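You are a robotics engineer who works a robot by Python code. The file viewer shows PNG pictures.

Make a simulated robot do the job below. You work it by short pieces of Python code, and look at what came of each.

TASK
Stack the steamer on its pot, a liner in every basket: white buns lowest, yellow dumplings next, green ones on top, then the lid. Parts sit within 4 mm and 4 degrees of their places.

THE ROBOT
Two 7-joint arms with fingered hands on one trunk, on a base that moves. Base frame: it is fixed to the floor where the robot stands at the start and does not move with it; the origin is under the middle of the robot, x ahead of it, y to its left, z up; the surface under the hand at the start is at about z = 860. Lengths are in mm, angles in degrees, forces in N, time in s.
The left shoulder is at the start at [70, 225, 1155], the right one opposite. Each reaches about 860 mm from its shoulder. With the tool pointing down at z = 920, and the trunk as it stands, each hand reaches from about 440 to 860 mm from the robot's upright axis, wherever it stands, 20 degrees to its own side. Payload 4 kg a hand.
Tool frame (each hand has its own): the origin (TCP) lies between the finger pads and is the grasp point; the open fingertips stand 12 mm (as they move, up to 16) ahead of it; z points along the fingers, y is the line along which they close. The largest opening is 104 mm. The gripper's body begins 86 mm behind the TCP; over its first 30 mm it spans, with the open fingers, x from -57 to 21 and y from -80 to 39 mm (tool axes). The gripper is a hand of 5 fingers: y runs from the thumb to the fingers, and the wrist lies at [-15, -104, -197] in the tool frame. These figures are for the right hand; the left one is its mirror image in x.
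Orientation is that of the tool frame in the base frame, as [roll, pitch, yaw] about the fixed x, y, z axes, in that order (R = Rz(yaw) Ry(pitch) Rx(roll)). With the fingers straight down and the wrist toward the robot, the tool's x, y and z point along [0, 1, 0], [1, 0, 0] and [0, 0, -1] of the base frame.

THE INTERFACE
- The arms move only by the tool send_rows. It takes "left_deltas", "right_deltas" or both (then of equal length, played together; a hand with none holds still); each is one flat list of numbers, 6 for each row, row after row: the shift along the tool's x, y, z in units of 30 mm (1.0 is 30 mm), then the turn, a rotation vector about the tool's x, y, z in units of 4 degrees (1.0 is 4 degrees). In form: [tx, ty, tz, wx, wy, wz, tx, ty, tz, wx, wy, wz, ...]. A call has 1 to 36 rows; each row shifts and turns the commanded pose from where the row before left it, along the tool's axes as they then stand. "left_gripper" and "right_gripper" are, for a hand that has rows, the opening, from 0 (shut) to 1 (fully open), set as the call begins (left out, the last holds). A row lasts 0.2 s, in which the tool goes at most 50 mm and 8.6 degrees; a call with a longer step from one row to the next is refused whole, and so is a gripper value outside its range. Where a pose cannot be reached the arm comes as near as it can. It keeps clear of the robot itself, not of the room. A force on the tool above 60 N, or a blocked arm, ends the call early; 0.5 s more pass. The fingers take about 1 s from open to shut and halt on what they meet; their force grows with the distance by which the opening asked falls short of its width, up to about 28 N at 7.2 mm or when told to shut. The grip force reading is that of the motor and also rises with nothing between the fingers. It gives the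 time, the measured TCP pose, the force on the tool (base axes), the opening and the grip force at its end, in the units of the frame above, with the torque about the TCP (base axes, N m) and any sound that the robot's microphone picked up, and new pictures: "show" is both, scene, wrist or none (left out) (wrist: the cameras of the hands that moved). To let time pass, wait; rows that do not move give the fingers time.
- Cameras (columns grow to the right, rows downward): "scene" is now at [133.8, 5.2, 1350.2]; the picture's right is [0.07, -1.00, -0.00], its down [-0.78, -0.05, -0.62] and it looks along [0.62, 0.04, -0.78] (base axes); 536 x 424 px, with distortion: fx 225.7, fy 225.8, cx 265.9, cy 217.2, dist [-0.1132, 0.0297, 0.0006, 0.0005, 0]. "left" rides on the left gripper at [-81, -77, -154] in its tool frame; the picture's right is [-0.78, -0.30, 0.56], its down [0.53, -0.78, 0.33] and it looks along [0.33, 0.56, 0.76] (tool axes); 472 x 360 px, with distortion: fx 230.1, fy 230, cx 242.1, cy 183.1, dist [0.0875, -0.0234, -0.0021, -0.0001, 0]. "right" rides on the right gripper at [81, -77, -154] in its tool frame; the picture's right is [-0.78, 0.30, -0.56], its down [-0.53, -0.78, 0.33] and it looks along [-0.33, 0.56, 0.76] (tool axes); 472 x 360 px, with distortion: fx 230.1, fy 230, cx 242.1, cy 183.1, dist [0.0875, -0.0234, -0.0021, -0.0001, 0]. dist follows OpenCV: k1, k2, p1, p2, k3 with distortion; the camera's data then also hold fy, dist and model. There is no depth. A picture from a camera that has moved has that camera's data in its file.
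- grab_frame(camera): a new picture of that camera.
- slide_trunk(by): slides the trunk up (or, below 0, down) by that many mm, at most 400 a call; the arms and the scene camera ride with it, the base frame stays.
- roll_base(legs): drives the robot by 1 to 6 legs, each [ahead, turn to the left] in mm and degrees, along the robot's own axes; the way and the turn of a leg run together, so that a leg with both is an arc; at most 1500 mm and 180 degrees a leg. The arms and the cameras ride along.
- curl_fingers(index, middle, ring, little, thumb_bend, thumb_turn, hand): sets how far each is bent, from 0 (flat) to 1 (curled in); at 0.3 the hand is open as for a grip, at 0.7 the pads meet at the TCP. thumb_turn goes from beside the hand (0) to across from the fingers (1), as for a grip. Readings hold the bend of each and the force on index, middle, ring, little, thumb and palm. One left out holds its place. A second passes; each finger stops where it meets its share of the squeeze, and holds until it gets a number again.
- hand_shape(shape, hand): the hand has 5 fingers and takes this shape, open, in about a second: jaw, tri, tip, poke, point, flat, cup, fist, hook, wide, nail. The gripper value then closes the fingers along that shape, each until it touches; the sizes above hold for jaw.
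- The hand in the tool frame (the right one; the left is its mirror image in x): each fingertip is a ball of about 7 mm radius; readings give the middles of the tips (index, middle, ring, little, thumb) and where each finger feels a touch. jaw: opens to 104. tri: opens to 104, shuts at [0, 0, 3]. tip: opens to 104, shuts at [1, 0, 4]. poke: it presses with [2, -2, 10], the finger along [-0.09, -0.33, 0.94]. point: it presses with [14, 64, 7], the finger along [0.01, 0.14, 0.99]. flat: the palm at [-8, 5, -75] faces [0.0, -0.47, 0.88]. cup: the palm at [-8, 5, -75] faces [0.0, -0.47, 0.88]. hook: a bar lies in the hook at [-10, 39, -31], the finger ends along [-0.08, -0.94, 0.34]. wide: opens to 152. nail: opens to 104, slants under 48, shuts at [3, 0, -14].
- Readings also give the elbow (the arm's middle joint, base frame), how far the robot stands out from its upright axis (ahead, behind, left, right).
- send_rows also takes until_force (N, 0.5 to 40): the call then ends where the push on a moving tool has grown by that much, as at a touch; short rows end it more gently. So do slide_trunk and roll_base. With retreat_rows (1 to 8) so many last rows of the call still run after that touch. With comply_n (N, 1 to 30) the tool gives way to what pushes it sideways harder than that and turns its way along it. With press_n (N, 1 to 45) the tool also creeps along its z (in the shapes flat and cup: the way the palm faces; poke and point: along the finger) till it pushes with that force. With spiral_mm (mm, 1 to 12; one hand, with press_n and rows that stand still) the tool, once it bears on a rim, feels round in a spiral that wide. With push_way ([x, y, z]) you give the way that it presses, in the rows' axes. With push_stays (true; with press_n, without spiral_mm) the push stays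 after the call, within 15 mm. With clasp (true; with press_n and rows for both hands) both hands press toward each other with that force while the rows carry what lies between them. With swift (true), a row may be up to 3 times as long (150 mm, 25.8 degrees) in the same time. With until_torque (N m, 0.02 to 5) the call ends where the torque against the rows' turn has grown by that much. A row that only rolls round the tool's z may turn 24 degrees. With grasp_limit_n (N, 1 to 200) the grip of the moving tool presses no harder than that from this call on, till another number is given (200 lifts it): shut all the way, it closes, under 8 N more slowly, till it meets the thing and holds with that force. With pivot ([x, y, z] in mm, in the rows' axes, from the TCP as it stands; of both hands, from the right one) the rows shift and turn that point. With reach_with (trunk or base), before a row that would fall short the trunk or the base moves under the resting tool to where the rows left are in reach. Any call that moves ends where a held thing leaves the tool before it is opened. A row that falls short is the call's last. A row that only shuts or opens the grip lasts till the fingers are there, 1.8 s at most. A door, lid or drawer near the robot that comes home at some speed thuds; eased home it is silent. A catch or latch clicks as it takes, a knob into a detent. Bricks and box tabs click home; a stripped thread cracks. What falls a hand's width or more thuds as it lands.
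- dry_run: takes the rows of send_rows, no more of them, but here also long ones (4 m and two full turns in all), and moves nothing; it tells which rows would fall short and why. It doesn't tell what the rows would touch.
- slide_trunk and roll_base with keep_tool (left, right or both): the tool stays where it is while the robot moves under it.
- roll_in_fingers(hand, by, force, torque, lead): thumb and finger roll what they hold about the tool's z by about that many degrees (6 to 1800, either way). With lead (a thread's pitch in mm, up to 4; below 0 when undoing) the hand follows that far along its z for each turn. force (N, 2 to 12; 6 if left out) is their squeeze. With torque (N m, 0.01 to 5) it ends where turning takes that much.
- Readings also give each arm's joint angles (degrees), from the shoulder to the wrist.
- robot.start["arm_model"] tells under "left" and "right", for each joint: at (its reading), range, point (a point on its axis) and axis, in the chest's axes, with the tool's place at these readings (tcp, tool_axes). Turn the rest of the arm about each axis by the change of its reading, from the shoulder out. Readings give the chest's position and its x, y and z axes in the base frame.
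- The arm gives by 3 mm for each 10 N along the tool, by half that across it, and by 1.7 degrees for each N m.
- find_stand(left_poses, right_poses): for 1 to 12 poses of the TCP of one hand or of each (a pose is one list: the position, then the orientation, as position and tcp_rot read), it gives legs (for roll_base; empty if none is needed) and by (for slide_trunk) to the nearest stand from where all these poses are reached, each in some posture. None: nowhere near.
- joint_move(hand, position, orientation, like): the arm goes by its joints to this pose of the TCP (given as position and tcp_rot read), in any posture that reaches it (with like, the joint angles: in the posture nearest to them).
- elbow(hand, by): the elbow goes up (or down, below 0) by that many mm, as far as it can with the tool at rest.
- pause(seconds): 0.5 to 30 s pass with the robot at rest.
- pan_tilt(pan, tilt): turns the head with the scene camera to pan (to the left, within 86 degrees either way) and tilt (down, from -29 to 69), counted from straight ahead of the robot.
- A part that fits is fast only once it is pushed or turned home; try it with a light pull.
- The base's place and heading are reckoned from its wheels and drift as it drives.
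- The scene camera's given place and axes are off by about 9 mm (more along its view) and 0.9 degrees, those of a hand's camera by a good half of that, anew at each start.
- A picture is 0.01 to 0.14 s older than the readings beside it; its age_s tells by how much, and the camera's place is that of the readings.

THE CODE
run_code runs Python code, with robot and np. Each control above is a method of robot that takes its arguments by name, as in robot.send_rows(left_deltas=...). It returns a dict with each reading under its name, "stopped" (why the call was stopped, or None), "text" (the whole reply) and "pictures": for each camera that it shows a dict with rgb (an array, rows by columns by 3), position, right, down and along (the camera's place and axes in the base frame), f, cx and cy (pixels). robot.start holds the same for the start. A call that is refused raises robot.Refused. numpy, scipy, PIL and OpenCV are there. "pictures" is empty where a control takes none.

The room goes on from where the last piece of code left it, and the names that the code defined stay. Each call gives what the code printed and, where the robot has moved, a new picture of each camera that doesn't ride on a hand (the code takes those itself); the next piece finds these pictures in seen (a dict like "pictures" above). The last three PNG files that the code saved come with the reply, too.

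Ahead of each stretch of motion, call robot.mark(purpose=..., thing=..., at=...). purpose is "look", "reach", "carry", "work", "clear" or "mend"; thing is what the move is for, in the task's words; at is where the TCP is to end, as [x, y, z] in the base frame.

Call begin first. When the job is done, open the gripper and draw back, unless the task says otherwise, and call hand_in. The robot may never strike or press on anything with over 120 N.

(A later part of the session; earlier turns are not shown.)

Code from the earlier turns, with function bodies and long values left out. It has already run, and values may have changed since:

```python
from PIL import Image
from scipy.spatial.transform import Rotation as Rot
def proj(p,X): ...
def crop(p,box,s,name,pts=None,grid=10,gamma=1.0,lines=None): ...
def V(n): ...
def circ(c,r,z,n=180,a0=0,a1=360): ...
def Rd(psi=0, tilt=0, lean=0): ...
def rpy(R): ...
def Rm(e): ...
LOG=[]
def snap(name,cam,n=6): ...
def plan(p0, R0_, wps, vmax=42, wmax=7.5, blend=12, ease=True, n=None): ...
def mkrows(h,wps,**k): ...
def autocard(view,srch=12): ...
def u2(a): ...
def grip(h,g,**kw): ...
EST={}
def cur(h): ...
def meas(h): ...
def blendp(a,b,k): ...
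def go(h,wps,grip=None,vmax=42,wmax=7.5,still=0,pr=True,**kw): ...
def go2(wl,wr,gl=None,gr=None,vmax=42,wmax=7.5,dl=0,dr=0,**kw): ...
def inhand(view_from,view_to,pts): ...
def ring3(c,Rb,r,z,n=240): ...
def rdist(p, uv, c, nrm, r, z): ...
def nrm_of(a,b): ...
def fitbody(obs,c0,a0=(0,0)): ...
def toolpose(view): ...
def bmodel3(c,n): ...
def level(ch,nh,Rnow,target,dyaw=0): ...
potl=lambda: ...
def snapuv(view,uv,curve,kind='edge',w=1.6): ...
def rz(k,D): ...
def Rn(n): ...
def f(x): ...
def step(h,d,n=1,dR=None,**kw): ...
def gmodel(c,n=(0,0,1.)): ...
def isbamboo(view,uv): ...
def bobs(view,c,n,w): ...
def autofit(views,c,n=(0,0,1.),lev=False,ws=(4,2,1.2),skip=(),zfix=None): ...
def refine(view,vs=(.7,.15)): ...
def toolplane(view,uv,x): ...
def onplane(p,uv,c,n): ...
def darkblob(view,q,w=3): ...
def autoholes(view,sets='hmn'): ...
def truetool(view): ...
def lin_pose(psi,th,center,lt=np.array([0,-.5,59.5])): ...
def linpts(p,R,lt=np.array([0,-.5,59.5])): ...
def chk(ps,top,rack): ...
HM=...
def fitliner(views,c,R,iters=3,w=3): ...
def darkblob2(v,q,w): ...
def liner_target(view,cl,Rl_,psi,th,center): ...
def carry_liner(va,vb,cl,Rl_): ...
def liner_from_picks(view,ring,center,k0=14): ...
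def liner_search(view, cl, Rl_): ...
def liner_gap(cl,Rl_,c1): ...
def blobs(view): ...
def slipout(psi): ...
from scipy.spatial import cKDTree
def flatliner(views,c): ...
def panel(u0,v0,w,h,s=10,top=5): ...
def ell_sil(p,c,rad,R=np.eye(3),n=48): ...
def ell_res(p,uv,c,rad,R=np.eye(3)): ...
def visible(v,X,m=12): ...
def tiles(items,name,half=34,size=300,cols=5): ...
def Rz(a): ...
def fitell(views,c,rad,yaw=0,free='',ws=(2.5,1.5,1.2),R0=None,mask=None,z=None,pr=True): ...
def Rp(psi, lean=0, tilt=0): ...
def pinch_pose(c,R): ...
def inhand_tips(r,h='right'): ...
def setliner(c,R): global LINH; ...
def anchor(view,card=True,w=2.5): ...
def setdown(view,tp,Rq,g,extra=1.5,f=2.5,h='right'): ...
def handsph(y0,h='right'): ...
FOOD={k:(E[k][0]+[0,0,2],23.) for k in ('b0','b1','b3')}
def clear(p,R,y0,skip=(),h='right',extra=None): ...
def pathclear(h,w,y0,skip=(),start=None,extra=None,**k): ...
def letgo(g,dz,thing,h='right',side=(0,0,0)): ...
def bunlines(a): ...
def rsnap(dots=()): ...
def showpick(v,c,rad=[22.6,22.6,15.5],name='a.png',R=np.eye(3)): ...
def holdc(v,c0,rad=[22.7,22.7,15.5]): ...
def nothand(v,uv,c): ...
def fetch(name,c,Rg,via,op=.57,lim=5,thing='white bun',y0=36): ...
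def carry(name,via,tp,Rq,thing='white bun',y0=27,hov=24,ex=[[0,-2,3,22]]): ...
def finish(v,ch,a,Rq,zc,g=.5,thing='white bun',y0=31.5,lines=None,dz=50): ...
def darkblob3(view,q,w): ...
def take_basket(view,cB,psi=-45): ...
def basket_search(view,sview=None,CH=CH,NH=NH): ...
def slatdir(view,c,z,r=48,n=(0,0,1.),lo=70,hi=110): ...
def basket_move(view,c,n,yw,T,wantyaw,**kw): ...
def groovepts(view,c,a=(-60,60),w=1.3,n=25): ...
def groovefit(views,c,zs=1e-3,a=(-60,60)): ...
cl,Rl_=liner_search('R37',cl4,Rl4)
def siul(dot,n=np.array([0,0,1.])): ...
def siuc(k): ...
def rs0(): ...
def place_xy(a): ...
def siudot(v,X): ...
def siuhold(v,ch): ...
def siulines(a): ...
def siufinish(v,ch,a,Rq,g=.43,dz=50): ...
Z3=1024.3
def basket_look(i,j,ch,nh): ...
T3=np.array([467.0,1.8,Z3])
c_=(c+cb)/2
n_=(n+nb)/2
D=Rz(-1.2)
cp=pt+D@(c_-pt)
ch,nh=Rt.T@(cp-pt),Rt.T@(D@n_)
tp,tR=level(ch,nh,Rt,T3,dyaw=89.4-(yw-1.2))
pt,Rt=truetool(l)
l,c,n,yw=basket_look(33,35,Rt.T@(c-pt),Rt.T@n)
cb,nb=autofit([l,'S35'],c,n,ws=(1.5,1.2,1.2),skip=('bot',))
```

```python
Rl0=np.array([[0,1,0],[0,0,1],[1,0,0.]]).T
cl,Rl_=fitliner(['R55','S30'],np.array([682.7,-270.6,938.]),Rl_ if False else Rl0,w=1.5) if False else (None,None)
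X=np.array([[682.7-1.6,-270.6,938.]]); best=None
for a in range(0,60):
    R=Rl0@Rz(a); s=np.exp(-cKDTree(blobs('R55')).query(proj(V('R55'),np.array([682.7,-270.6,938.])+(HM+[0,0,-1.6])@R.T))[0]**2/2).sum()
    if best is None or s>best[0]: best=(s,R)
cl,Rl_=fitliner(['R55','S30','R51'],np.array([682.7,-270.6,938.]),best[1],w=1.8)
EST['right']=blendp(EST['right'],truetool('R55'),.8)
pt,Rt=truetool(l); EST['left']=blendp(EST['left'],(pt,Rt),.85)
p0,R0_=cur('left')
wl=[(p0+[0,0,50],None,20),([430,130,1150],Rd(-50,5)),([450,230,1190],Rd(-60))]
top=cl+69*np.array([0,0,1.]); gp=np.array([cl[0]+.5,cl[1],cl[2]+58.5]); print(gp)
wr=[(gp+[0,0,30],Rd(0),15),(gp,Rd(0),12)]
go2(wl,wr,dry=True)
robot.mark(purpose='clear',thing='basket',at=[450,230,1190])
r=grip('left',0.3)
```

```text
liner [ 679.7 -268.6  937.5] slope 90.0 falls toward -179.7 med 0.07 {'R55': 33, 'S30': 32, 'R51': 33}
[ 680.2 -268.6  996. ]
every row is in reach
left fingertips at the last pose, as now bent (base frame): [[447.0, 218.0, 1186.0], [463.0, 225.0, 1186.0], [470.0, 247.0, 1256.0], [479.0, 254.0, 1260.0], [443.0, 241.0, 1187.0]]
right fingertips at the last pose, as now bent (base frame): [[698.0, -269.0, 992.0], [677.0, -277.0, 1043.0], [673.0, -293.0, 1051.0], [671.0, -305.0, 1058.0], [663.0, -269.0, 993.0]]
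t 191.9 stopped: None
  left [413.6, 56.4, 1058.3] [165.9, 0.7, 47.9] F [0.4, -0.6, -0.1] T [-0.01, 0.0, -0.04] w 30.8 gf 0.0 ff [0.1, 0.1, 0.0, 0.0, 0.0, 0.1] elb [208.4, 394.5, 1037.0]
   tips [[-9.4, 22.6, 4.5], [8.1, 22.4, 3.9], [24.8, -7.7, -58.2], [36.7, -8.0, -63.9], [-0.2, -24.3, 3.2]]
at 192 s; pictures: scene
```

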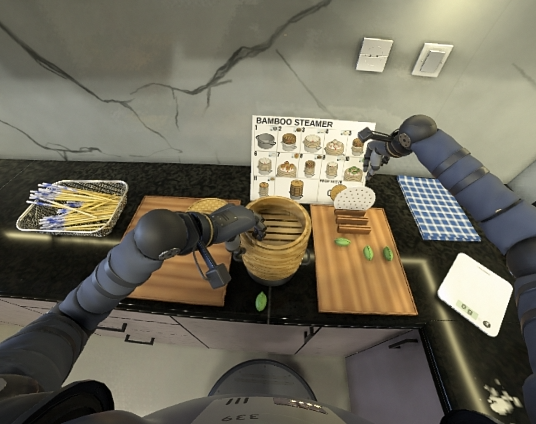

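```python
robot.mark(purpose='reach',thing='liner',at=gp.tolist())
r=go2(wl,wr)
snap('L34','left'); snap('R56','right'); snap('S36','scene')
for v in ('L34','R56','S36'): autocard(v,8); refine(v)
cl,Rl_=fitliner(['R56','S36','L34'],cl,Rl_,w=1.8); pt,Rt=truetool('R56'); print('liner in tool',Rt.T@(cl-pt))
C3,n3=autofit(['L34','S36'],np.array([468,1.8,1022.4]),ws=(2,1.2,1.2),skip=('bot',)); C3l,_=autofit(['L34','S36'],C3,lev=True,ws=(2,1.2,1.2),skip=('bot',))
print(slatdir('S36',C3,C3[2]+14),slatdir('L34',C3,C3[2]+14))
crop(V('L34'),(100,0,400,260),4,'a.png',grid=0,lines=[proj(V('L34'),q) for q in gmodel(C3,n3)[:4]])
crop(V('R56'),(0,0,472,360),2,'b.png',grid=0,lines=[proj(V('R56'),ring3(cl,Rl_,69,0,72))])
```

```text
t 194.2 stopped: None
  left [449.3, 229.8, 1190.8] [179.7, 0.0, 29.9] F [0.2, 0.8, 0.0] T [-0.01, 0.01, -0.01] w 30.8 gf 0.1 ff [0.0, 0.1, 0.0, 0.1, 0.0, 0.0] elb [246.5, 483.4, 1170.5]
  right [680.6, -269.9, 996.0] [179.8, 0.1, 90.2] F [0.0, 0.6, -0.6] T [0.01, -0.01, 0.03] w 18.2 gf 0.0 ff [0.0, 0.0, 0.0, 0.0, 0.1, 0.0] elb [303.8, -431.6, 1173.8]
L34 card matches 41
L34 adj [0.19, -0.2, 0.11, 0.07, 0.1, -0.04] 41
R56 card matches 16
R56 adj [0.45, -0.34, -0.24, 0.06, -0.06, 0.1] 16
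S36 card matches 52
S36 adj [-0.01, 0.04, -0.26, -0.01, 0.02, -0.01] 52
liner [ 679.5 -268.5  937.7] slope 90.0 falls toward -179.8 med 0.08 {'R56': 23, 'S36': 24, 'L34': 21}
liner in tool [-0.6 -0.1 58.7]
['L34', 'S36'] centre [ 468.5    1.6 1022.2] tilt [-0.1  0. ] med 0.06 n 112
['L34', 'S36'] centre [ 468.5    1.7 1022.2] tilt [-0.  0.] med 0.06 n 112
90.8 90.9
at 194 s; pictures: scene, a.png, b.png
```

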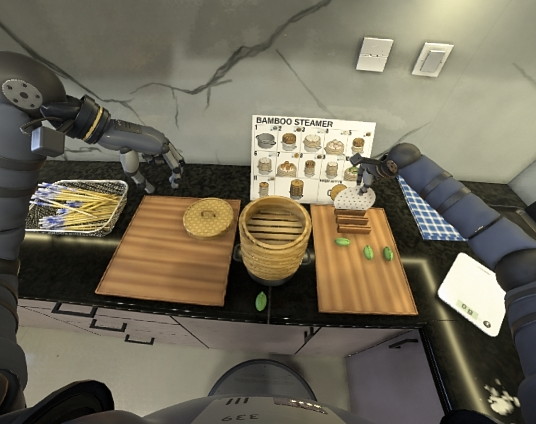

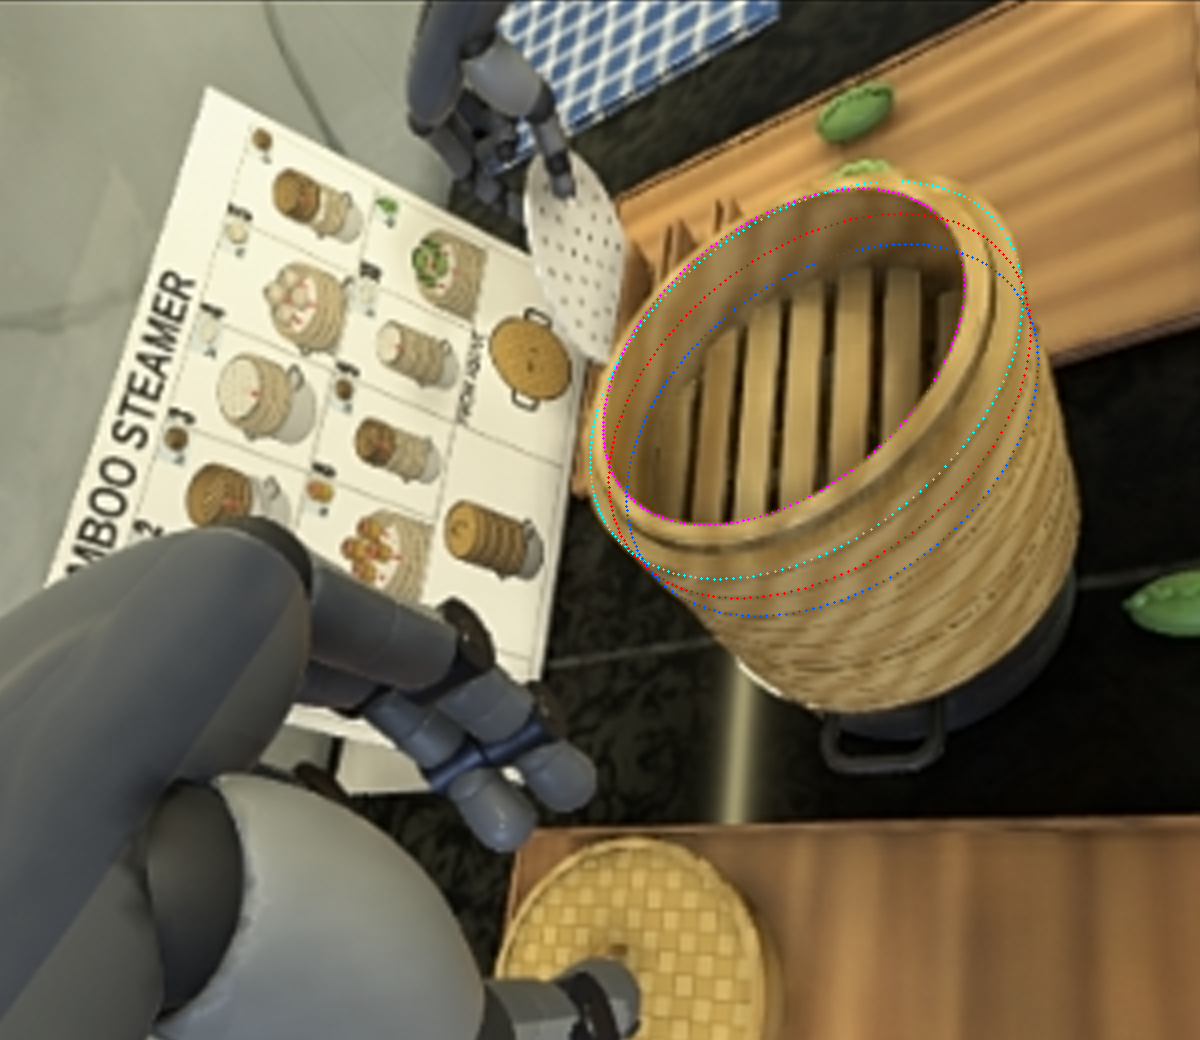

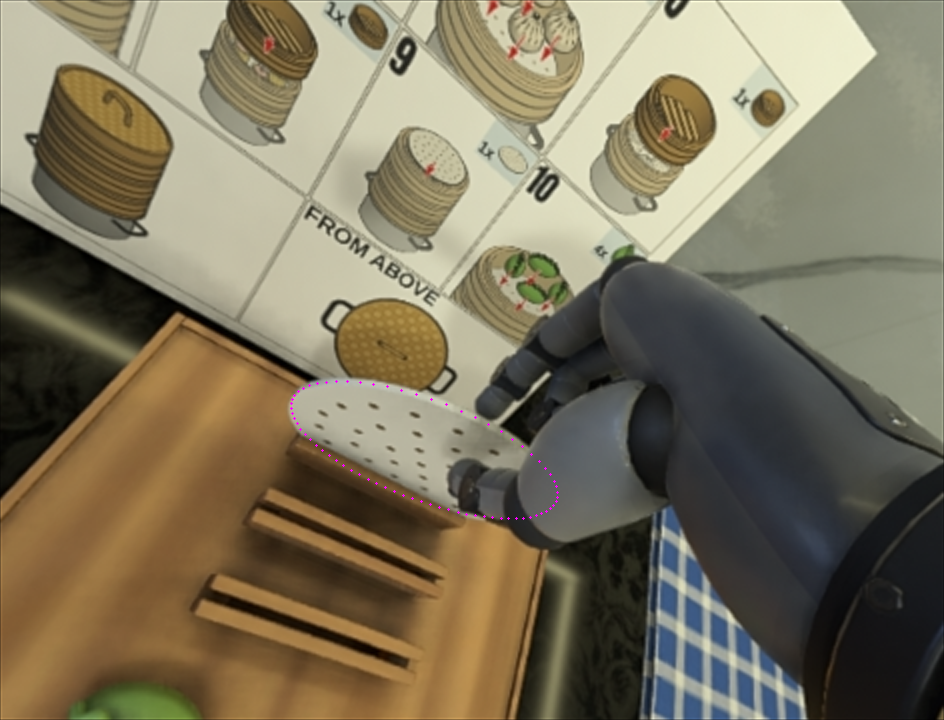

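```python
C3=np.array([468.5,1.7,1022.2]); C1=C3.copy(); TOP=1075.7; CB=np.r_[C3[:2],0]; fl=C3[2]+13.7
for k in ('p45','p135','p225','p315'): FOOD.pop(k)
r=grip('right',0.0,grasp_limit_n=20)
assert r['right_finger forces'][0]>10
EST['right']=blendp(EST['right'],truetool('R56'),.7); p0,R0_=cur('right')
hR=Rm([117.2,-10.9,144.2]); hp=np.array([447,-35,1112.3+70])
w=[(p0+[0,0,42],None,22),([590,-250,TOP+85],Rd(10,8)),([478,-135,TOP+128],Rd(45,42)),(hp,hR)]
ps=plan(p0,R0_,w,vmax=36,wmax=6); print(len(ps))
for p_,R_ in ps[-11:]:
    X=p_+(np.array([-1.5,-8.3,57.6])+69*np.c_[np.cos(np.linspace(0,6.3,60)),-.17*np.sin(np.linspace(0,6.3,60)),np.sin(np.linspace(0,6.3,60))])@R_.T
    print(round(np.maximum(np.hypot(*(X-C3)[:,:2].T)-86,X[:,2]-TOP).min()),end=' ')
d=robot.dry_run(right_deltas=mkrows('right',w,vmax=36,wmax=6))['text']; print(d[:30])
```

```text
t 195.3 stopped: None
  right [680.9, -270.2, 996.0] [179.8, 0.1, 90.1] F [-0.6, -1.1, 1.3] T [-0.02, -0.02, -0.07] w 0.0 gf 20.7 ff [11.6, 0.1, 0.1, 0.0, 11.4, 0.0] elb [303.8, -431.6, 1173.8]
   right_touch [[5.7, -0.5, 4.9], None, None, None, [1.8, -3.3, 3.3]]
   tips [[5.5, 4.4, 5.1], [-9.4, -3.0, -49.3], [-25.2, -6.6, -57.4], [-35.7, -7.9, -62.8], [2.0, -8.5, 3.1]]
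20
68 49 33 23 17 19 21 23 26 29 30 every row is in reach
right fi
at 195 s; pictures: scene
```

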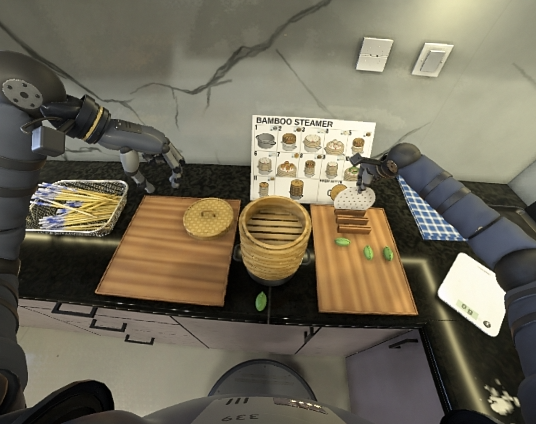

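```python
snap('R57','right'); autocard('R57',8); refine('R57')
cl,Rl_=fitliner(['R57'],cl,Rl_,w=1.8); pt,Rt=truetool('R57'); print('liner in tool',Rt.T@(cl-pt),Rt.T@Rl_[:,2]*100)
a=crop(V('R57'),(200,170,300,260),7,None,grid=0,gamma=.8); b=crop(V('R33'),(200,170,300,260),7,None,grid=0,gamma=.8)
Image.fromarray(np.hstack([a,b])).save('a.png')
for l_ in LOG:
    if 'right_fingertips' in l_ and 112<l_['time']<122.5: print(l_['time'],l_['right_fingertips'][0],l_['right_fingertips'][4],l_['right_finger forces'],l_['right_gripper_force'],l_.get('right_touch'))
print(LOG[-1]['text'])
```

```text
R57 card matches 16
R57 adj [0.38, -0.29, -0.22, 0.05, -0.06, 0.08] 16
liner [ 678.9 -267.8  938.2] slope 89.3 falls toward 1.0 med 0.07 {'R57': 25}
liner in tool [ 0.4 -1.  58.2] [  1.7 100.   -1.1]
112.4 [0.5, 12.0, 2.1] [0.9, -13.1, 1.8] [0.1, 0.0, 0.0, 0.1, 0.0, 0.0] 4.4 None
114.1 [0.9, 6.0, 3.7] [0.6, -5.9, 2.1] [18.7, 0.1, 0.0, 0.0, 18.5, 0.0] 19.8 [[1.3, 1.9, 3.7], None, None, None, [-0.4, -1.3, 2.1]]
118.1 [0.9, 6.0, 3.7] [-1.3, -5.3, 1.8] [18.9, 0.1, 0.0, 0.1, 19.2, 0.0] 19.7 [[1.2, 2.0, 3.1], None, None, None, [0.0, -0.7, 2.0]]
120.2 [0.9, 6.0, 3.7] [-1.3, -5.3, 1.8] [19.2, 0.1, 0.1, 0.0, 19.4, 0.0] 20.2 [[0.4, 2.0, 3.4], None, None, None, [-0.5, -1.6, 2.6]]
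121.5 [0.9, 6.0, 3.7] [-1.3, -5.3, 1.8] [19.2, 0.1, 0.1, 0.0, 19.4, 0.0] 19.7 [[0.9, 2.2, 3.1], None, None, None, [-0.5, -0.8, 2.8]]
time: 195.3
left_position: [449.3, 230.1, 1191.0]
left_tcp_rot: [179.8, -0.1, 30.0]
left_ft_force: [0.2, 0.0, -0.4]
left_mean force: [0.03, 0.09, 0.12]
left_ft_torque: [0.0, 0.0, 0.02]
left_width: 30.8
left_gripper_force: 0.1
left_shape: tri
left_bend: [0.57, 0.58, 0.95, 0.96, 0.58, 1.0]
left_finger forces: [0.1, 0.0, 0.0, 0.0, 0.0, 0.0]
left_fingertips: [[-9.4, 22.6, 4.5], [8.1, 22.4, 3.9], [25.0, -7.2, -54.8], [36.1, -8.4, -61.5], [-0.2, -24.3, 3.2]]
left_joint angles: [52.0, 52.0, -18.5, 116.9, 91.6, -97.7, -8.6]
left_elbow: [245.5, 479.2, 1169.0]
right_position: [680.9, -270.2, 996.0]
right_tcp_rot: [179.8, 0.1, 90.1]
right_ft_force: [-0.6, -1.1, 1.3]
right_mean force: [0.07, -0.24, 0.4]
right_ft_torque: [-0.02, -0.02, -0.07]
right_width: 0.0
right_gripper_force: 20.7
right_shape: tip
right_bend: [0.68, 0.94, 0.96, 0.97, 0.7, 1.0]
right_finger forces: [11.6, 0.1, 0.1, 0.0, 11.4, 0.0]
right_fingertips: [[5.5, 4.4, 5.1], [-9.4, -3.0, -49.3], [-25.2, -6.6, -57.4], [-35.7, -7.9, -62.8], [2.0, -8.5, 3.1]]
right_touch: [[5.7, -0.5, 4.9], -, -, -, [1.8, -3.3, 3.3]]
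right_joint angles: [62.7, 41.8, -62.1, 79.8, 47.7, -63.7, 36.0]
right_elbow: [303.8, -431.6, 1173.8]
right joints allow a turn about the tool's z of: [100.0, -80.0]
trunk travel left (down, up): [-780.0, 160.0]
robot x, y, heading: [-3.3, -1.0, 0.1]
stands out: [723.0, 270.0, 562.0, 510.0]
chest position: [0.1, 0.8, 1284.1]
chest axes: [[1.0, 0.0, -0.0002], [0.0, 1.0, 0.0], [0.0002, 0.0, 1.0]]
head pan, tilt: [3.7, 51.3]
at 195 s; pictures: a.png
```

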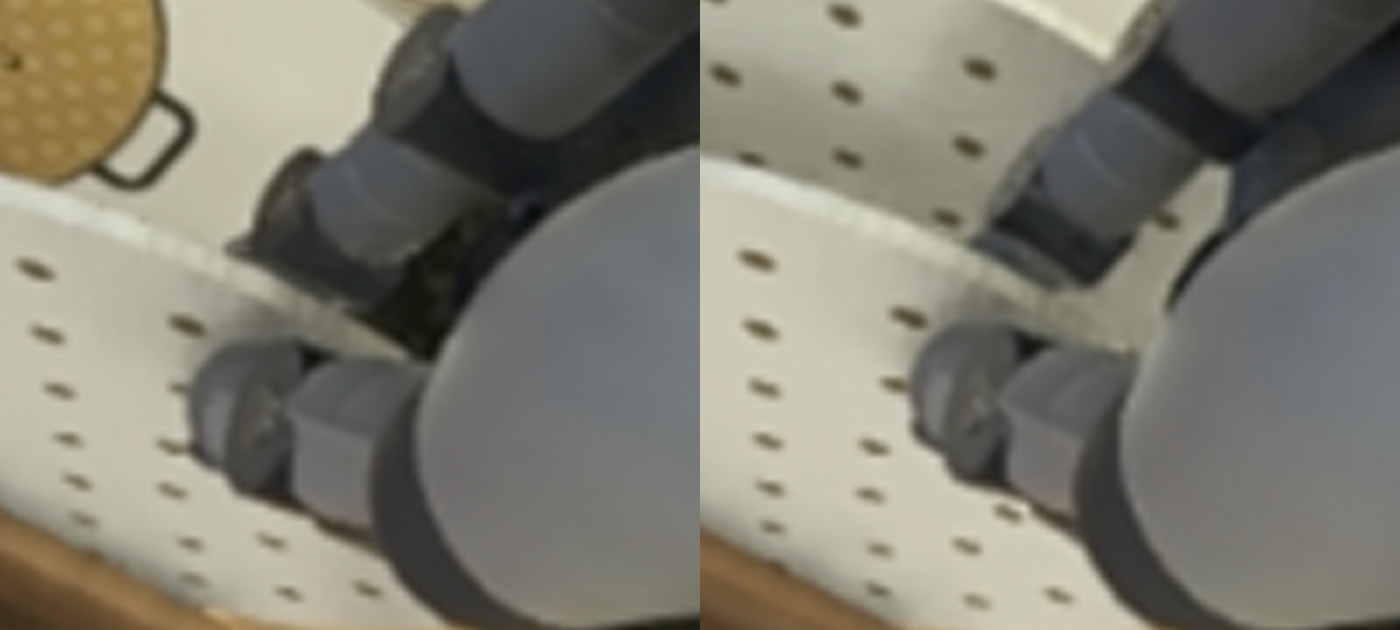

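```python
robot.mark(purpose='mend',thing='liner',at=cur('right')[0].tolist())
r=grip('right',0.09)
r=grip('right',0.0,grasp_limit_n=16)
snap('R58','right'); autocard('R58',8); refine('R58')
cl,Rl_=fitliner(['R58'],cl,Rl_,w=1.8); pt,Rt=truetool('R58'); print('liner in tool',Rt.T@(cl-pt),Rt.T@Rl_[:,2]*100)
a=crop(V('R58'),(200,170,300,260),7,None,grid=0,gamma=.8); b=crop(V('R33'),(200,170,300,260),7,None,grid=0,gamma=.8)
Image.fromarray(np.hstack([a,b])).save('a.png')
```

```text
t 196.7 stopped: None
  right [680.8, -270.0, 995.8] [179.9, 0.1, 90.2] F [0.9, 0.7, 0.1] T [0.01, 0.03, 0.02] w 8.0 gf 0.1 ff [0.0, 0.0, 0.0, 0.0, 0.1, 0.0] elb [303.8, -431.6, 1173.8]
   tips [[1.3, 11.4, 5.0], [-9.6, -2.7, -46.9], [-25.5, -6.9, -55.5], [-35.9, -8.6, -62.2], [0.6, -13.1, 2.8]]
t 197.6 stopped: None
  right [680.9, -270.1, 995.6] [179.9, 0.1, 90.2] F [1.1, -1.1, -0.2] T [-0.03, -0.02, 0.0] w 0.0 gf 16.0 ff [11.5, 0.0, 0.0, 0.0, 11.6, 0.0] elb [303.8, -431.6, 1173.8]
   right_touch [[3.1, 1.2, 4.2], None, None, None, [0.9, -2.0, 2.2]]
   tips [[3.7, 4.8, 4.3], [-9.4, -2.5, -49.6], [-25.3, -7.8, -57.9], [-36.3, -7.9, -63.8], [1.1, -6.8, 2.9]]
R58 card matches 16
R58 adj [0.45, -0.39, -0.26, 0.07, -0.06, 0.09] 16
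liner [ 679.4 -268.   938.5] slope 90.0 falls toward 1.0 med 0.07 {'R58': 27}
liner in tool [ 0.2 -0.6 57.5] [  1.7 100.    0.1]
at 198 s; pictures: scene, a.png
```

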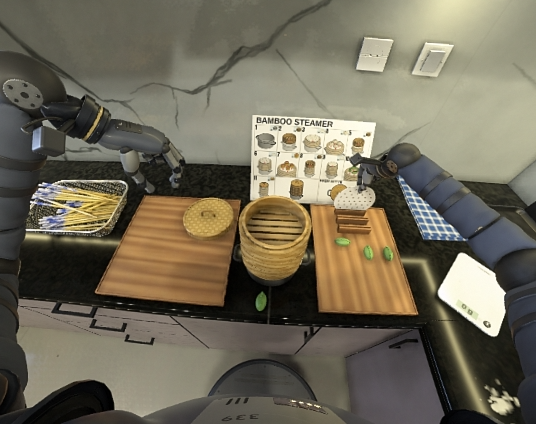

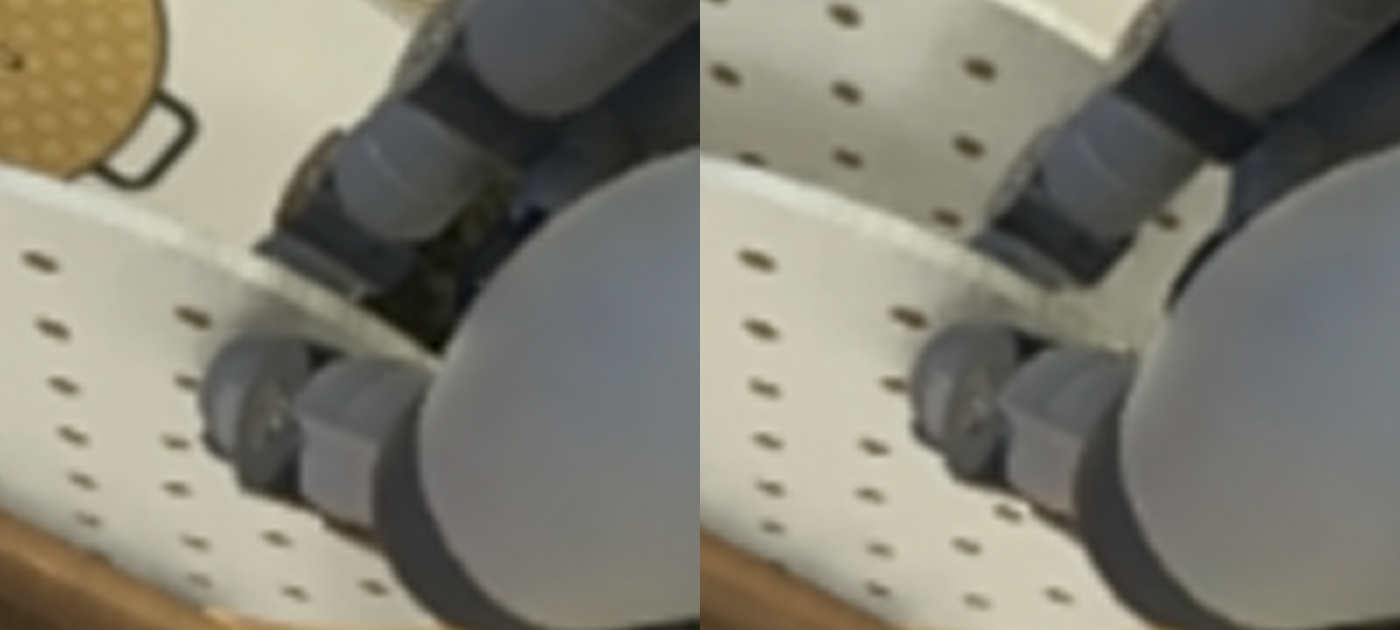

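```python
EST['right']=blendp(EST['right'],truetool('R58'),.5); p0,R0_=cur('right')
hR=Rm([119,-10.9,144.2]); hp=np.array([447,-35,1112.3+76])
w=[(p0+[0,0,42],None,20),([590,-250,TOP+90],Rd(10,8)),([478,-135,TOP+138],Rd(45,42)),(hp,hR)]
d=robot.dry_run(right_deltas=mkrows('right',w,vmax=36,wmax=6))['text']; assert 'every row is in reach' in d
robot.mark(purpose='carry',thing='liner',at=hp.tolist())
r=go('right',w,vmax=36,wmax=6); RACK=[]
print(r['right_fingertips'])
snap('R59','right'); snap('L35','left'); snap('S37','scene')
for v in ('R59','L35','S37'): autocard(v,8); refine(v)
pt,Rt=truetool('R59'); print(pt,rpy(Rt))
cl,Rl_=liner_search('R59',pt+Rt@[0,-1.5,58],Rt@np.array([[1,0,0],[0,0,1],[0,-1,0.]]).T)
cl2,Rl2=fitliner(['R59','L35','S37'],cl,Rl_,w=1.5)
print('in hand',Rt.T@(cl2-pt),Rt.T@Rl2[:,2]*100); 
for v,n in (('R59','a.png'),('L35','b.png')):
    crop(V(v),(0,0,472,360),2,n,grid=0,lines=[proj(V(v),ring3(cl2,Rl2,69,0,72)),proj(V(v),circ(C3,71,TOP,60))])
```

```text
t 202.1 stopped: None
  right [447.9, -36.1, 1190.2] [119.1, -10.8, 144.0] F [-0.3, 0.2, 0.2] T [-0.02, 0.01, 0.01] w 0.0 gf 16.6 ff [15.3, 0.0, 0.0, 0.0, 15.6, 0.0] elb [172.3, -473.1, 1097.0]
   right_touch [[2.0, 1.4, 3.6], None, None, None, [0.8, -1.9, 3.5]]
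[[2.4, 5.0, 3.5], [-8.9, -1.4, -59.2], [-24.8, -4.3, -64.9], [-37.1, -4.8, -71.2], [0.5, -7.9, 2.2]]
R59 card matches 15
R59 adj [-0.05, 0.0, 0.43, 0.08, -0.02, 0.06] 15
L35 card matches 40
L35 adj [0.09, -0.14, -0.02, 0.1, 0.04, -0.01] 40
S37 card matches 43
S37 adj [0.02, -0.01, 0.02, 0.0, 0.01, 0.01] 43
[ 447.5  -36.7 1189.2] [119.1 -10.9 144. ]
score 19.3
liner [ 470.9    4.6 1154.4] slope 36.9 falls toward 58.4 med 0.07 {'R59': 32}
liner [ 470.7    4.3 1154.5] slope 36.9 falls toward 58.3 med 0.11 {'R59': 32, 'L35': 33, 'S37': 31}
in hand [-1.3 -7.9 57.9] [-19.5 -97.  -14.6]
at 202 s; pictures: scene, a.png, b.png
```

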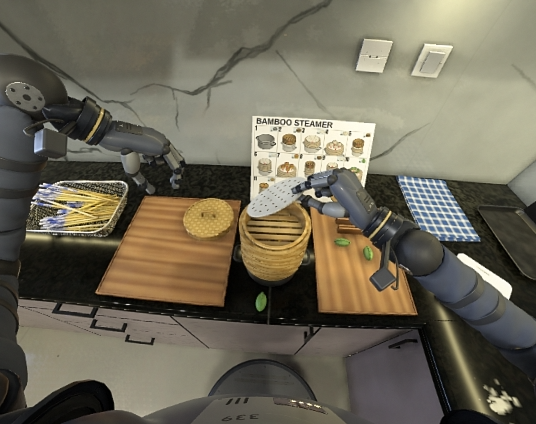

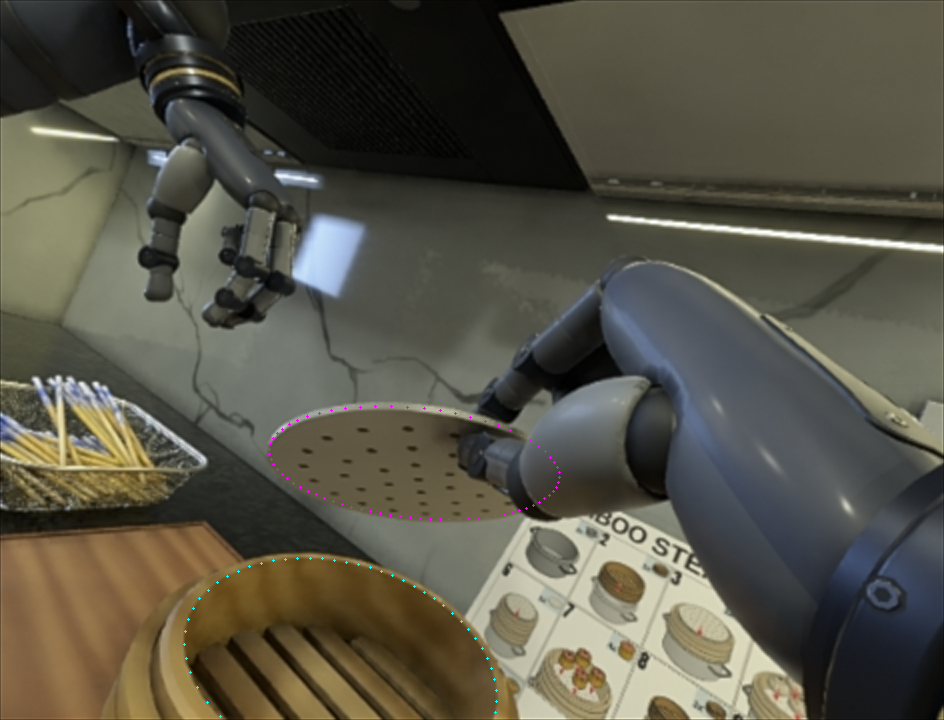

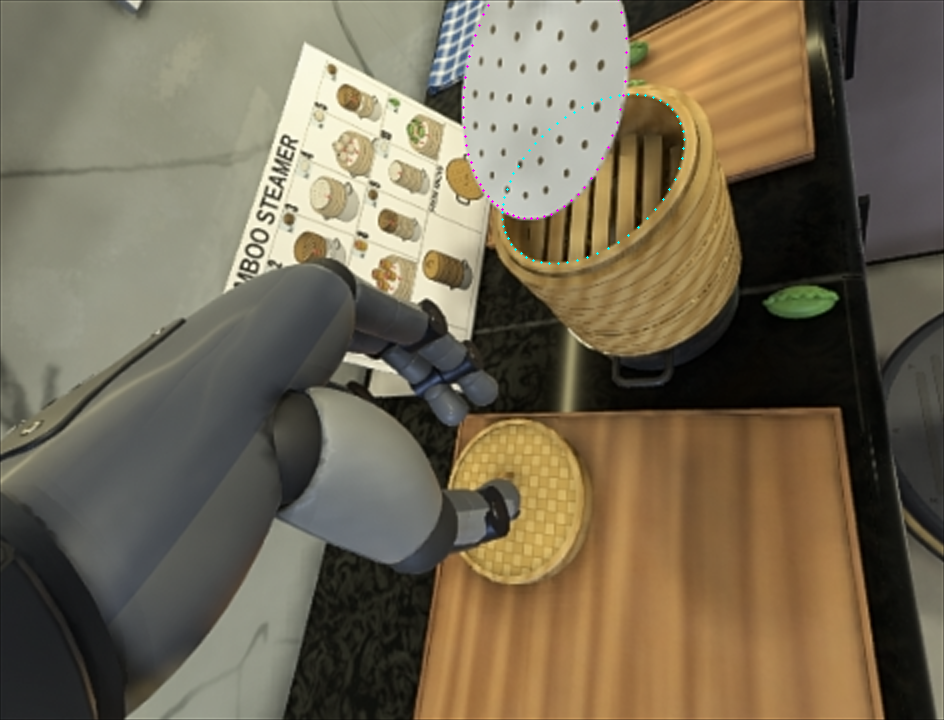

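```python
psi,th=59,36
cen=np.r_[C3[:2]+5*u2(psi)[:2],fl+69*np.sin(np.radians(th))+1.6]
tp,tR=liner_target('R59',cl2,Rl2,psi,th,cen)
EST['right']=blendp(EST['right'],truetool('R59'),.85)
robot.mark(purpose='carry',thing='liner',at=tp.tolist())
r=go('right',[(tp+[0,0,14],tR)],vmax=18,wmax=3.5)
snap('R60','right'); snap('L36','left'); snap('S38','scene')
for v in ('R60','L36','S38'): autocard(v,8); refine(v)
cl,Rl_=carry_liner('R59','R60',cl2,Rl2)
cl,Rl_=liner_search('R60',cl,Rl_)
cl3,Rl3=fitliner(['R60','L36','S38'],cl,Rl_,w=1.5)
pt,Rt=truetool('R60'); print('in hand',Rt.T@(cl3-pt),Rt.T@Rl3[:,2]*100)
liner_gap(cl3,Rl3,C3); print('want',cen)
for v,n in (('L36','b.png'),):
    crop(V(v),(200,0,400,180),4,n,grid=0,lines=[proj(V(v),ring3(cl3,Rl3,69,0,72)),proj(V(v),circ(C3,71,TOP,60))])
```

```text
t 203.4 stopped: None
  right [447.4, -33.6, 1123.7] [118.3, -9.9, 143.7] F [0.5, 0.3, 0.4] T [-0.03, 0.01, 0.0] w 0.0 gf 16.0 ff [15.3, 0.0, 0.1, 0.0, 15.4, 0.0] elb [137.5, -464.4, 1065.5]
   right_touch [[1.3, 0.7, 2.9], None, None, None, [0.3, -1.3, 3.1]]
R60 card matches 10
R60 adj [0.32, -0.32, 0.14, 0.16, 0.16, -0.06] 10
L36 card matches 41
L36 adj [0.12, -0.15, -0.14, 0.11, 0.04, -0.01] 41
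S38 card matches 54
S38 adj [0.01, 0.01, -0.12, 0.0, 0.02, -0.01] 54
score 29.6
liner [ 470.4    7.3 1090.3] slope 36.6 falls toward 58.4 med 0.07 {'R60': 31}
liner [ 470.     6.9 1090.5] slope 36.5 falls toward 58.4 med 0.09 {'R60': 31, 'L36': 36, 'S38': 30}
in hand [-1.1 -8.3 57.1] [-18.8 -97.1 -14.9]
low edge [ 501.7   52.5 1049.5] r 60.6 max r under rim 70.4 at 127 offset [1.5 5.2]
want [ 471.1    6.  1078.1]
at 203 s; pictures: scene, b.png
```

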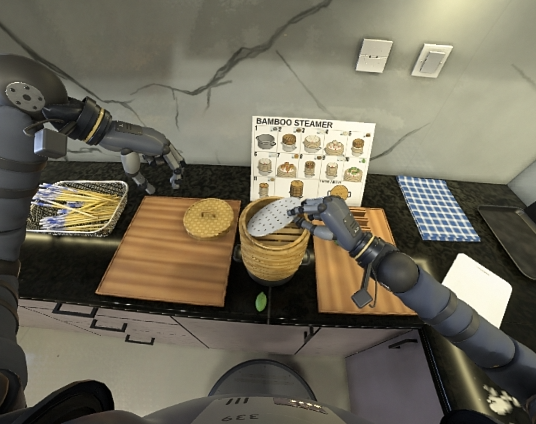

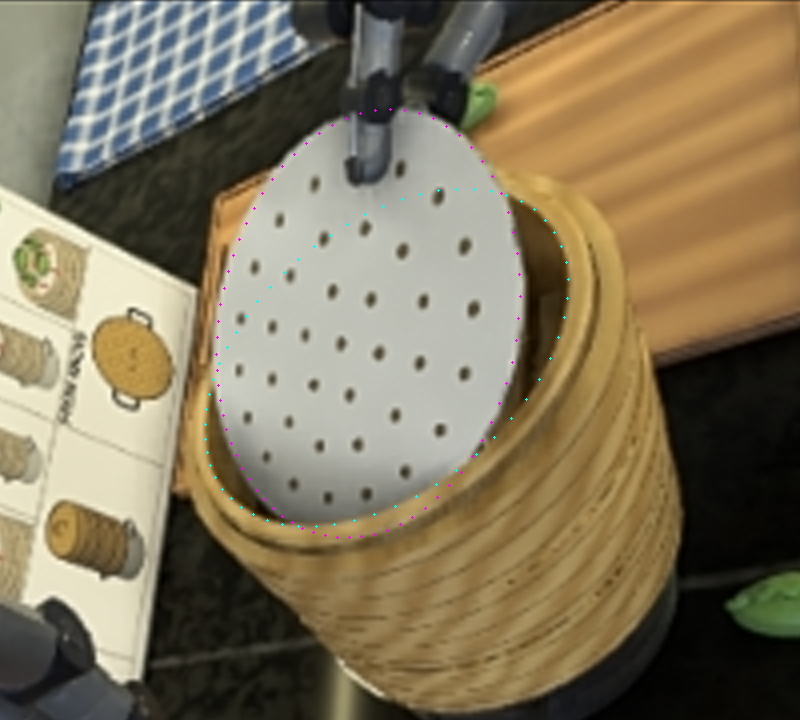

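```python
tp,tR=liner_target('R60',cl3,Rl3,59,36,np.r_[C3[:2]+5*u2(57)[:2],fl+69*np.sin(np.radians(36))+1.3])
EST['right']=blendp(EST['right'],truetool('R60'),.85); p0,_=cur('right'); print(tp-p0)
r=go('right',[(np.r_[tp[:2],p0[2]-5],tR),(tp,tR)],vmax=5,wmax=2,until_force=3)
snap('R61','right'); snap('L37','left'); snap('S39','scene')
for v in ('R61','L37','S39'): autocard(v,8); refine(v)
cl,Rl_=carry_liner('R60','R61',cl3,Rl3)
cl,Rl_=liner_search('R61',cl,Rl_)
cl4,Rl4=fitliner(['R61','L37','S39'],cl,Rl_,w=1.5)
pt,Rt=truetool('R61'); print('in hand',Rt.T@(cl4-pt),Rt.T@Rl4[:,2]*100)
liner_gap(cl4,Rl4,C3)
for v,n in (('L37','b.png'),):
    crop(V(v),(200,0,400,180),4,n,grid=0,lines=[proj(V(v),ring3(cl4,Rl4,69,0,72)),proj(V(v),circ(C3,71,TOP,60))])
```

```text
[  0.6  -0.8 -13.2]
t 204.6 stopped: None
  right [448.1, -33.6, 1110.7] [117.3, -9.4, 143.7] F [-0.3, -0.1, 0.2] T [0.0, 0.01, -0.02] w 0.0 gf 15.5 ff [16.3, 0.0, 0.0, 0.0, 16.5, 0.0] elb [129.5, -459.4, 1062.1]
   right_touch [[2.0, 2.3, 3.9], None, None, None, [2.0, -1.2, 2.9]]
R61 card matches 9
R61 adj [0.51, -0.19, 0.02, 0.06, 0.24, -0.12] 9
L37 card matches 41
L37 adj [0.12, -0.14, -0.12, 0.1, 0.04, -0.01] 41
S39 card matches 56
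S39 adj [0.03, -0.0, -0.08, -0.0, 0.02, -0.01] 56
score 28.5
liner [ 470.6    6.2 1077.9] slope 36.2 falls toward 54.8 med 0.09 {'R61': 31}
liner [ 470.9    6.2 1078. ] slope 36.2 falls toward 54.8 med 0.13 {'R61': 31, 'L37': 36, 'S39': 29}
in hand [-0.9 -8.4 57.3] [-14.3 -97.7 -16. ]
low edge [ 502.7   51.9 1037.3] r 60.8 max r under rim 70.1 at 134 offset [2.4 4.5]
at 205 s; pictures: scene, b.png
```

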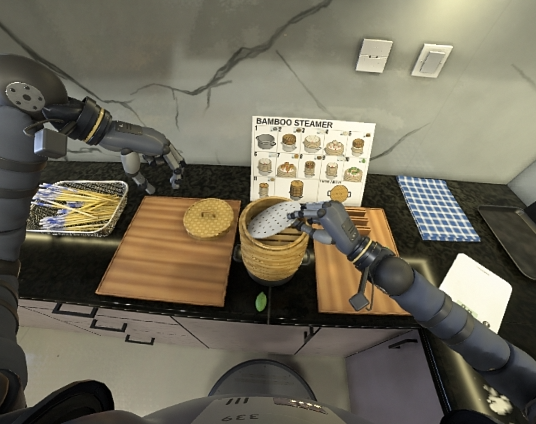

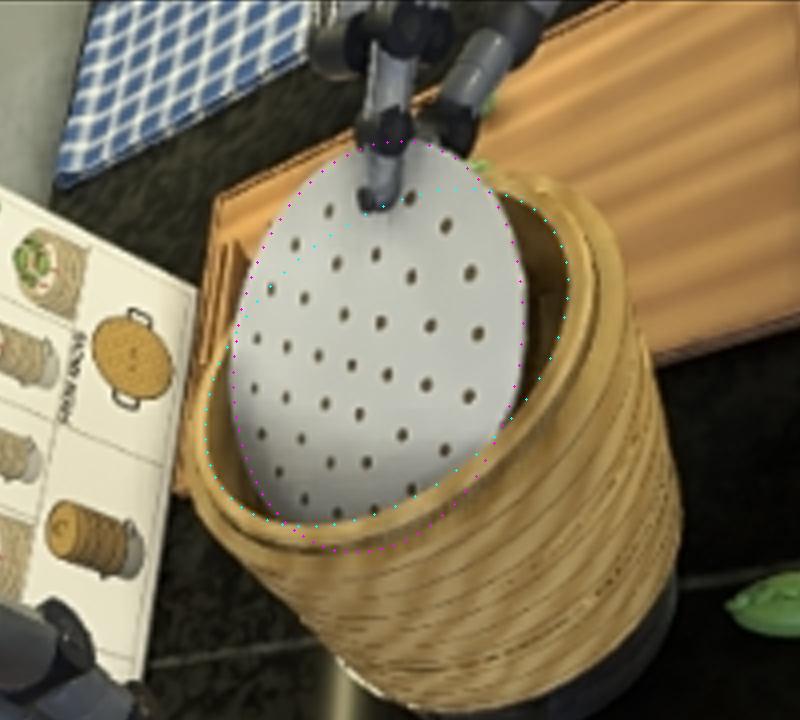

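```python
EST['right']=blendp(EST['right'],truetool('R61'),.7)
robot.mark(purpose='clear',thing='liner',at=cur('right')[0].tolist())
r=grip('right',0.13)
snap('R62','right'); snap('L38','left')
for v in ('R62','L38'): autocard(v,8); refine(v)
cl,Rl_=liner_search('R62',cl4,Rl4)
cl5,Rl5=fitliner(['R62','L38'],cl,Rl_,w=1.5); liner_gap(cl5,Rl5,C3)
slope=np.degrees(np.arccos(abs(Rl5[2,2])))
p0,R0_=cur('right')
m=min(clear(p0-t*u2(54)+[0,0,-1],R0_,14)['stack'] for t in range(0,50,4)); print('room',m)
if 28<slope<37 and m>3 and np.linalg.norm((cl5-C3)[:2])<7:
    r=slipout(54)
    snap('R63','right'); snap('L39','left'); snap('S40','scene')
    for v in ('R63','L39','S40'): autocard(v,8); refine(v)
    lin3,Rlin3=flatliner(['L39','S40'],np.array([C3[0],C3[1],C3[2]+15.3]))
    crop(V('L39'),(220,20,400,180),5,'b.png',grid=0,lines=[proj(V('L39'),ring3(lin3,Rlin3,69,0,72)),proj(V('L39'),circ(C3,71,TOP,60))])
    cb,nb=autofit(['R63','L39','S40'],C3,lev=False,ws=(2,1.2,1.2),skip=('bot',))[:2]
```

```text
t 206.1 stopped: None
  right [448.0, -33.6, 1110.8] [117.4, -9.5, 143.9] F [0.8, 0.8, -1.1] T [0.0, 0.0, -0.01] w 14.1 gf 0.0 ff [0.0, 0.0, 0.1, 0.0, 0.3, 0.0] elb [129.5, -459.4, 1062.1]
   tips [[0.7, 15.0, 3.3], [-8.1, -3.7, -48.6], [-25.1, -6.7, -58.2], [-36.6, -7.3, -63.7], [0.7, -14.7, 3.1]]
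R62 card matches 6
R62 adj [0.51, -0.21, -0.01, 0.08, 0.23, -0.12] 6
L38 card matches 41
L38 adj [0.11, -0.14, -0.12, 0.1, 0.04, -0.01] 41
score 9.6
liner [ 472.6   12.7 1078.9] slope 37.0 falls toward 83.9 med 0.74 {'R62': 18}
liner [ 471.5   11.6 1079.3] slope 36.6 falls toward 83.8 med 0.36 {'R62': 13, 'L38': 5}
low edge [ 478.4   66.5 1038.1] r 65.6 max r under rim 72.9 at 16 offset [3.  9.9]
room 11.340946643145116
at 206 s; pictures: scene
```

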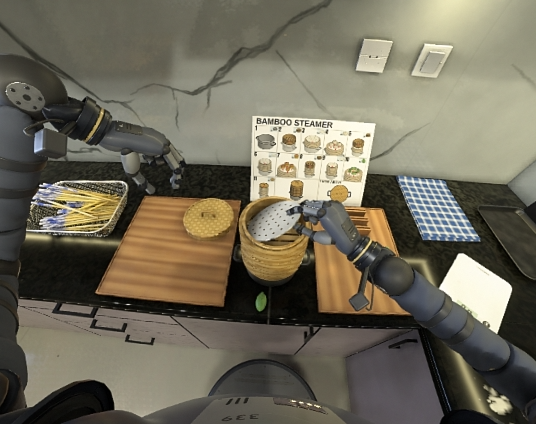

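```python
snap('S40','scene'); autocard('S40',8); refine('S40')
def liner_search2(views,cl,Rl_,n=6000,sd=(3,9)):
    rng=np.random.default_rng(0); Ts={v:cKDTree(blobs(v)) for v in views}; Ps={v:V(v) for v in views}
    def sc(x,s):
        R=Rot.from_rotvec(np.radians(x[3:])).as_matrix()@Rl_; t=0
        for v in views:
            side=np.sign((Ps[v]['position']-cl)@R[:,2]); t+=np.exp(-Ts[v].query(proj(Ps[v],cl+x[:3]+(HM+[0,0,1.6*side])@R.T))[0]**2/s).sum()
        return t
    Xs=rng.normal(size=(n,6))*np.array([sd[0]]*3+[sd[1]]*3); S_=np.array([sc(x,6) for x in Xs]); out=[]
    from scipy.optimize import minimize
    for x in Xs[np.argsort(-S_)[:12]]:
        o=minimize(lambda x:-sc(x,3),x,method='Powell',options=dict(maxfev=500)); out.append((o.fun,o.x))
    out.sort(key=lambda a:a[0]); x=out[0][1]; print([round(-o[0],1) for o in out[:5]])
    return fitliner(views,cl+x[:3],Rot.from_rotvec(np.radians(x[3:])).as_matrix()@Rl_,w=1.5)
cl5,Rl5=liner_search2(['R62','L38'],cl4,Rl4); liner_gap(cl5,Rl5,C3)
crop(V('L38'),(200,0,400,180),5,'b.png',grid=0,lines=[proj(V('L38'),ring3(cl5,Rl5,69,0,72)),proj(V('L38'),circ(C3,71,TOP,60))])
crop(V('R62'),(100,150,340,330),4,'a.png',grid=0,lines=[proj(V('R62'),ring3(cl5,Rl5,69,0,72)),proj(V('R62'),circ(C3,71,TOP,60))],gamma=.8)
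```

```text
S40 card matches 54
S40 adj [0.02, 0.01, -0.1, -0.01, 0.02, -0.0] 54
[60.8, 60.8, 60.8, 60.8, 60.8]
liner [ 469.9    6.4 1074.9] slope 33.1 falls toward 62.8 med 0.14 {'R62': 26, 'L38': 37}
low edge [ 498.5   56.7 1037.2] r 62.6 max r under rim 70.4 at 140 offset [1.4 4.7]
at 206 s; pictures: b.png, a.png
```

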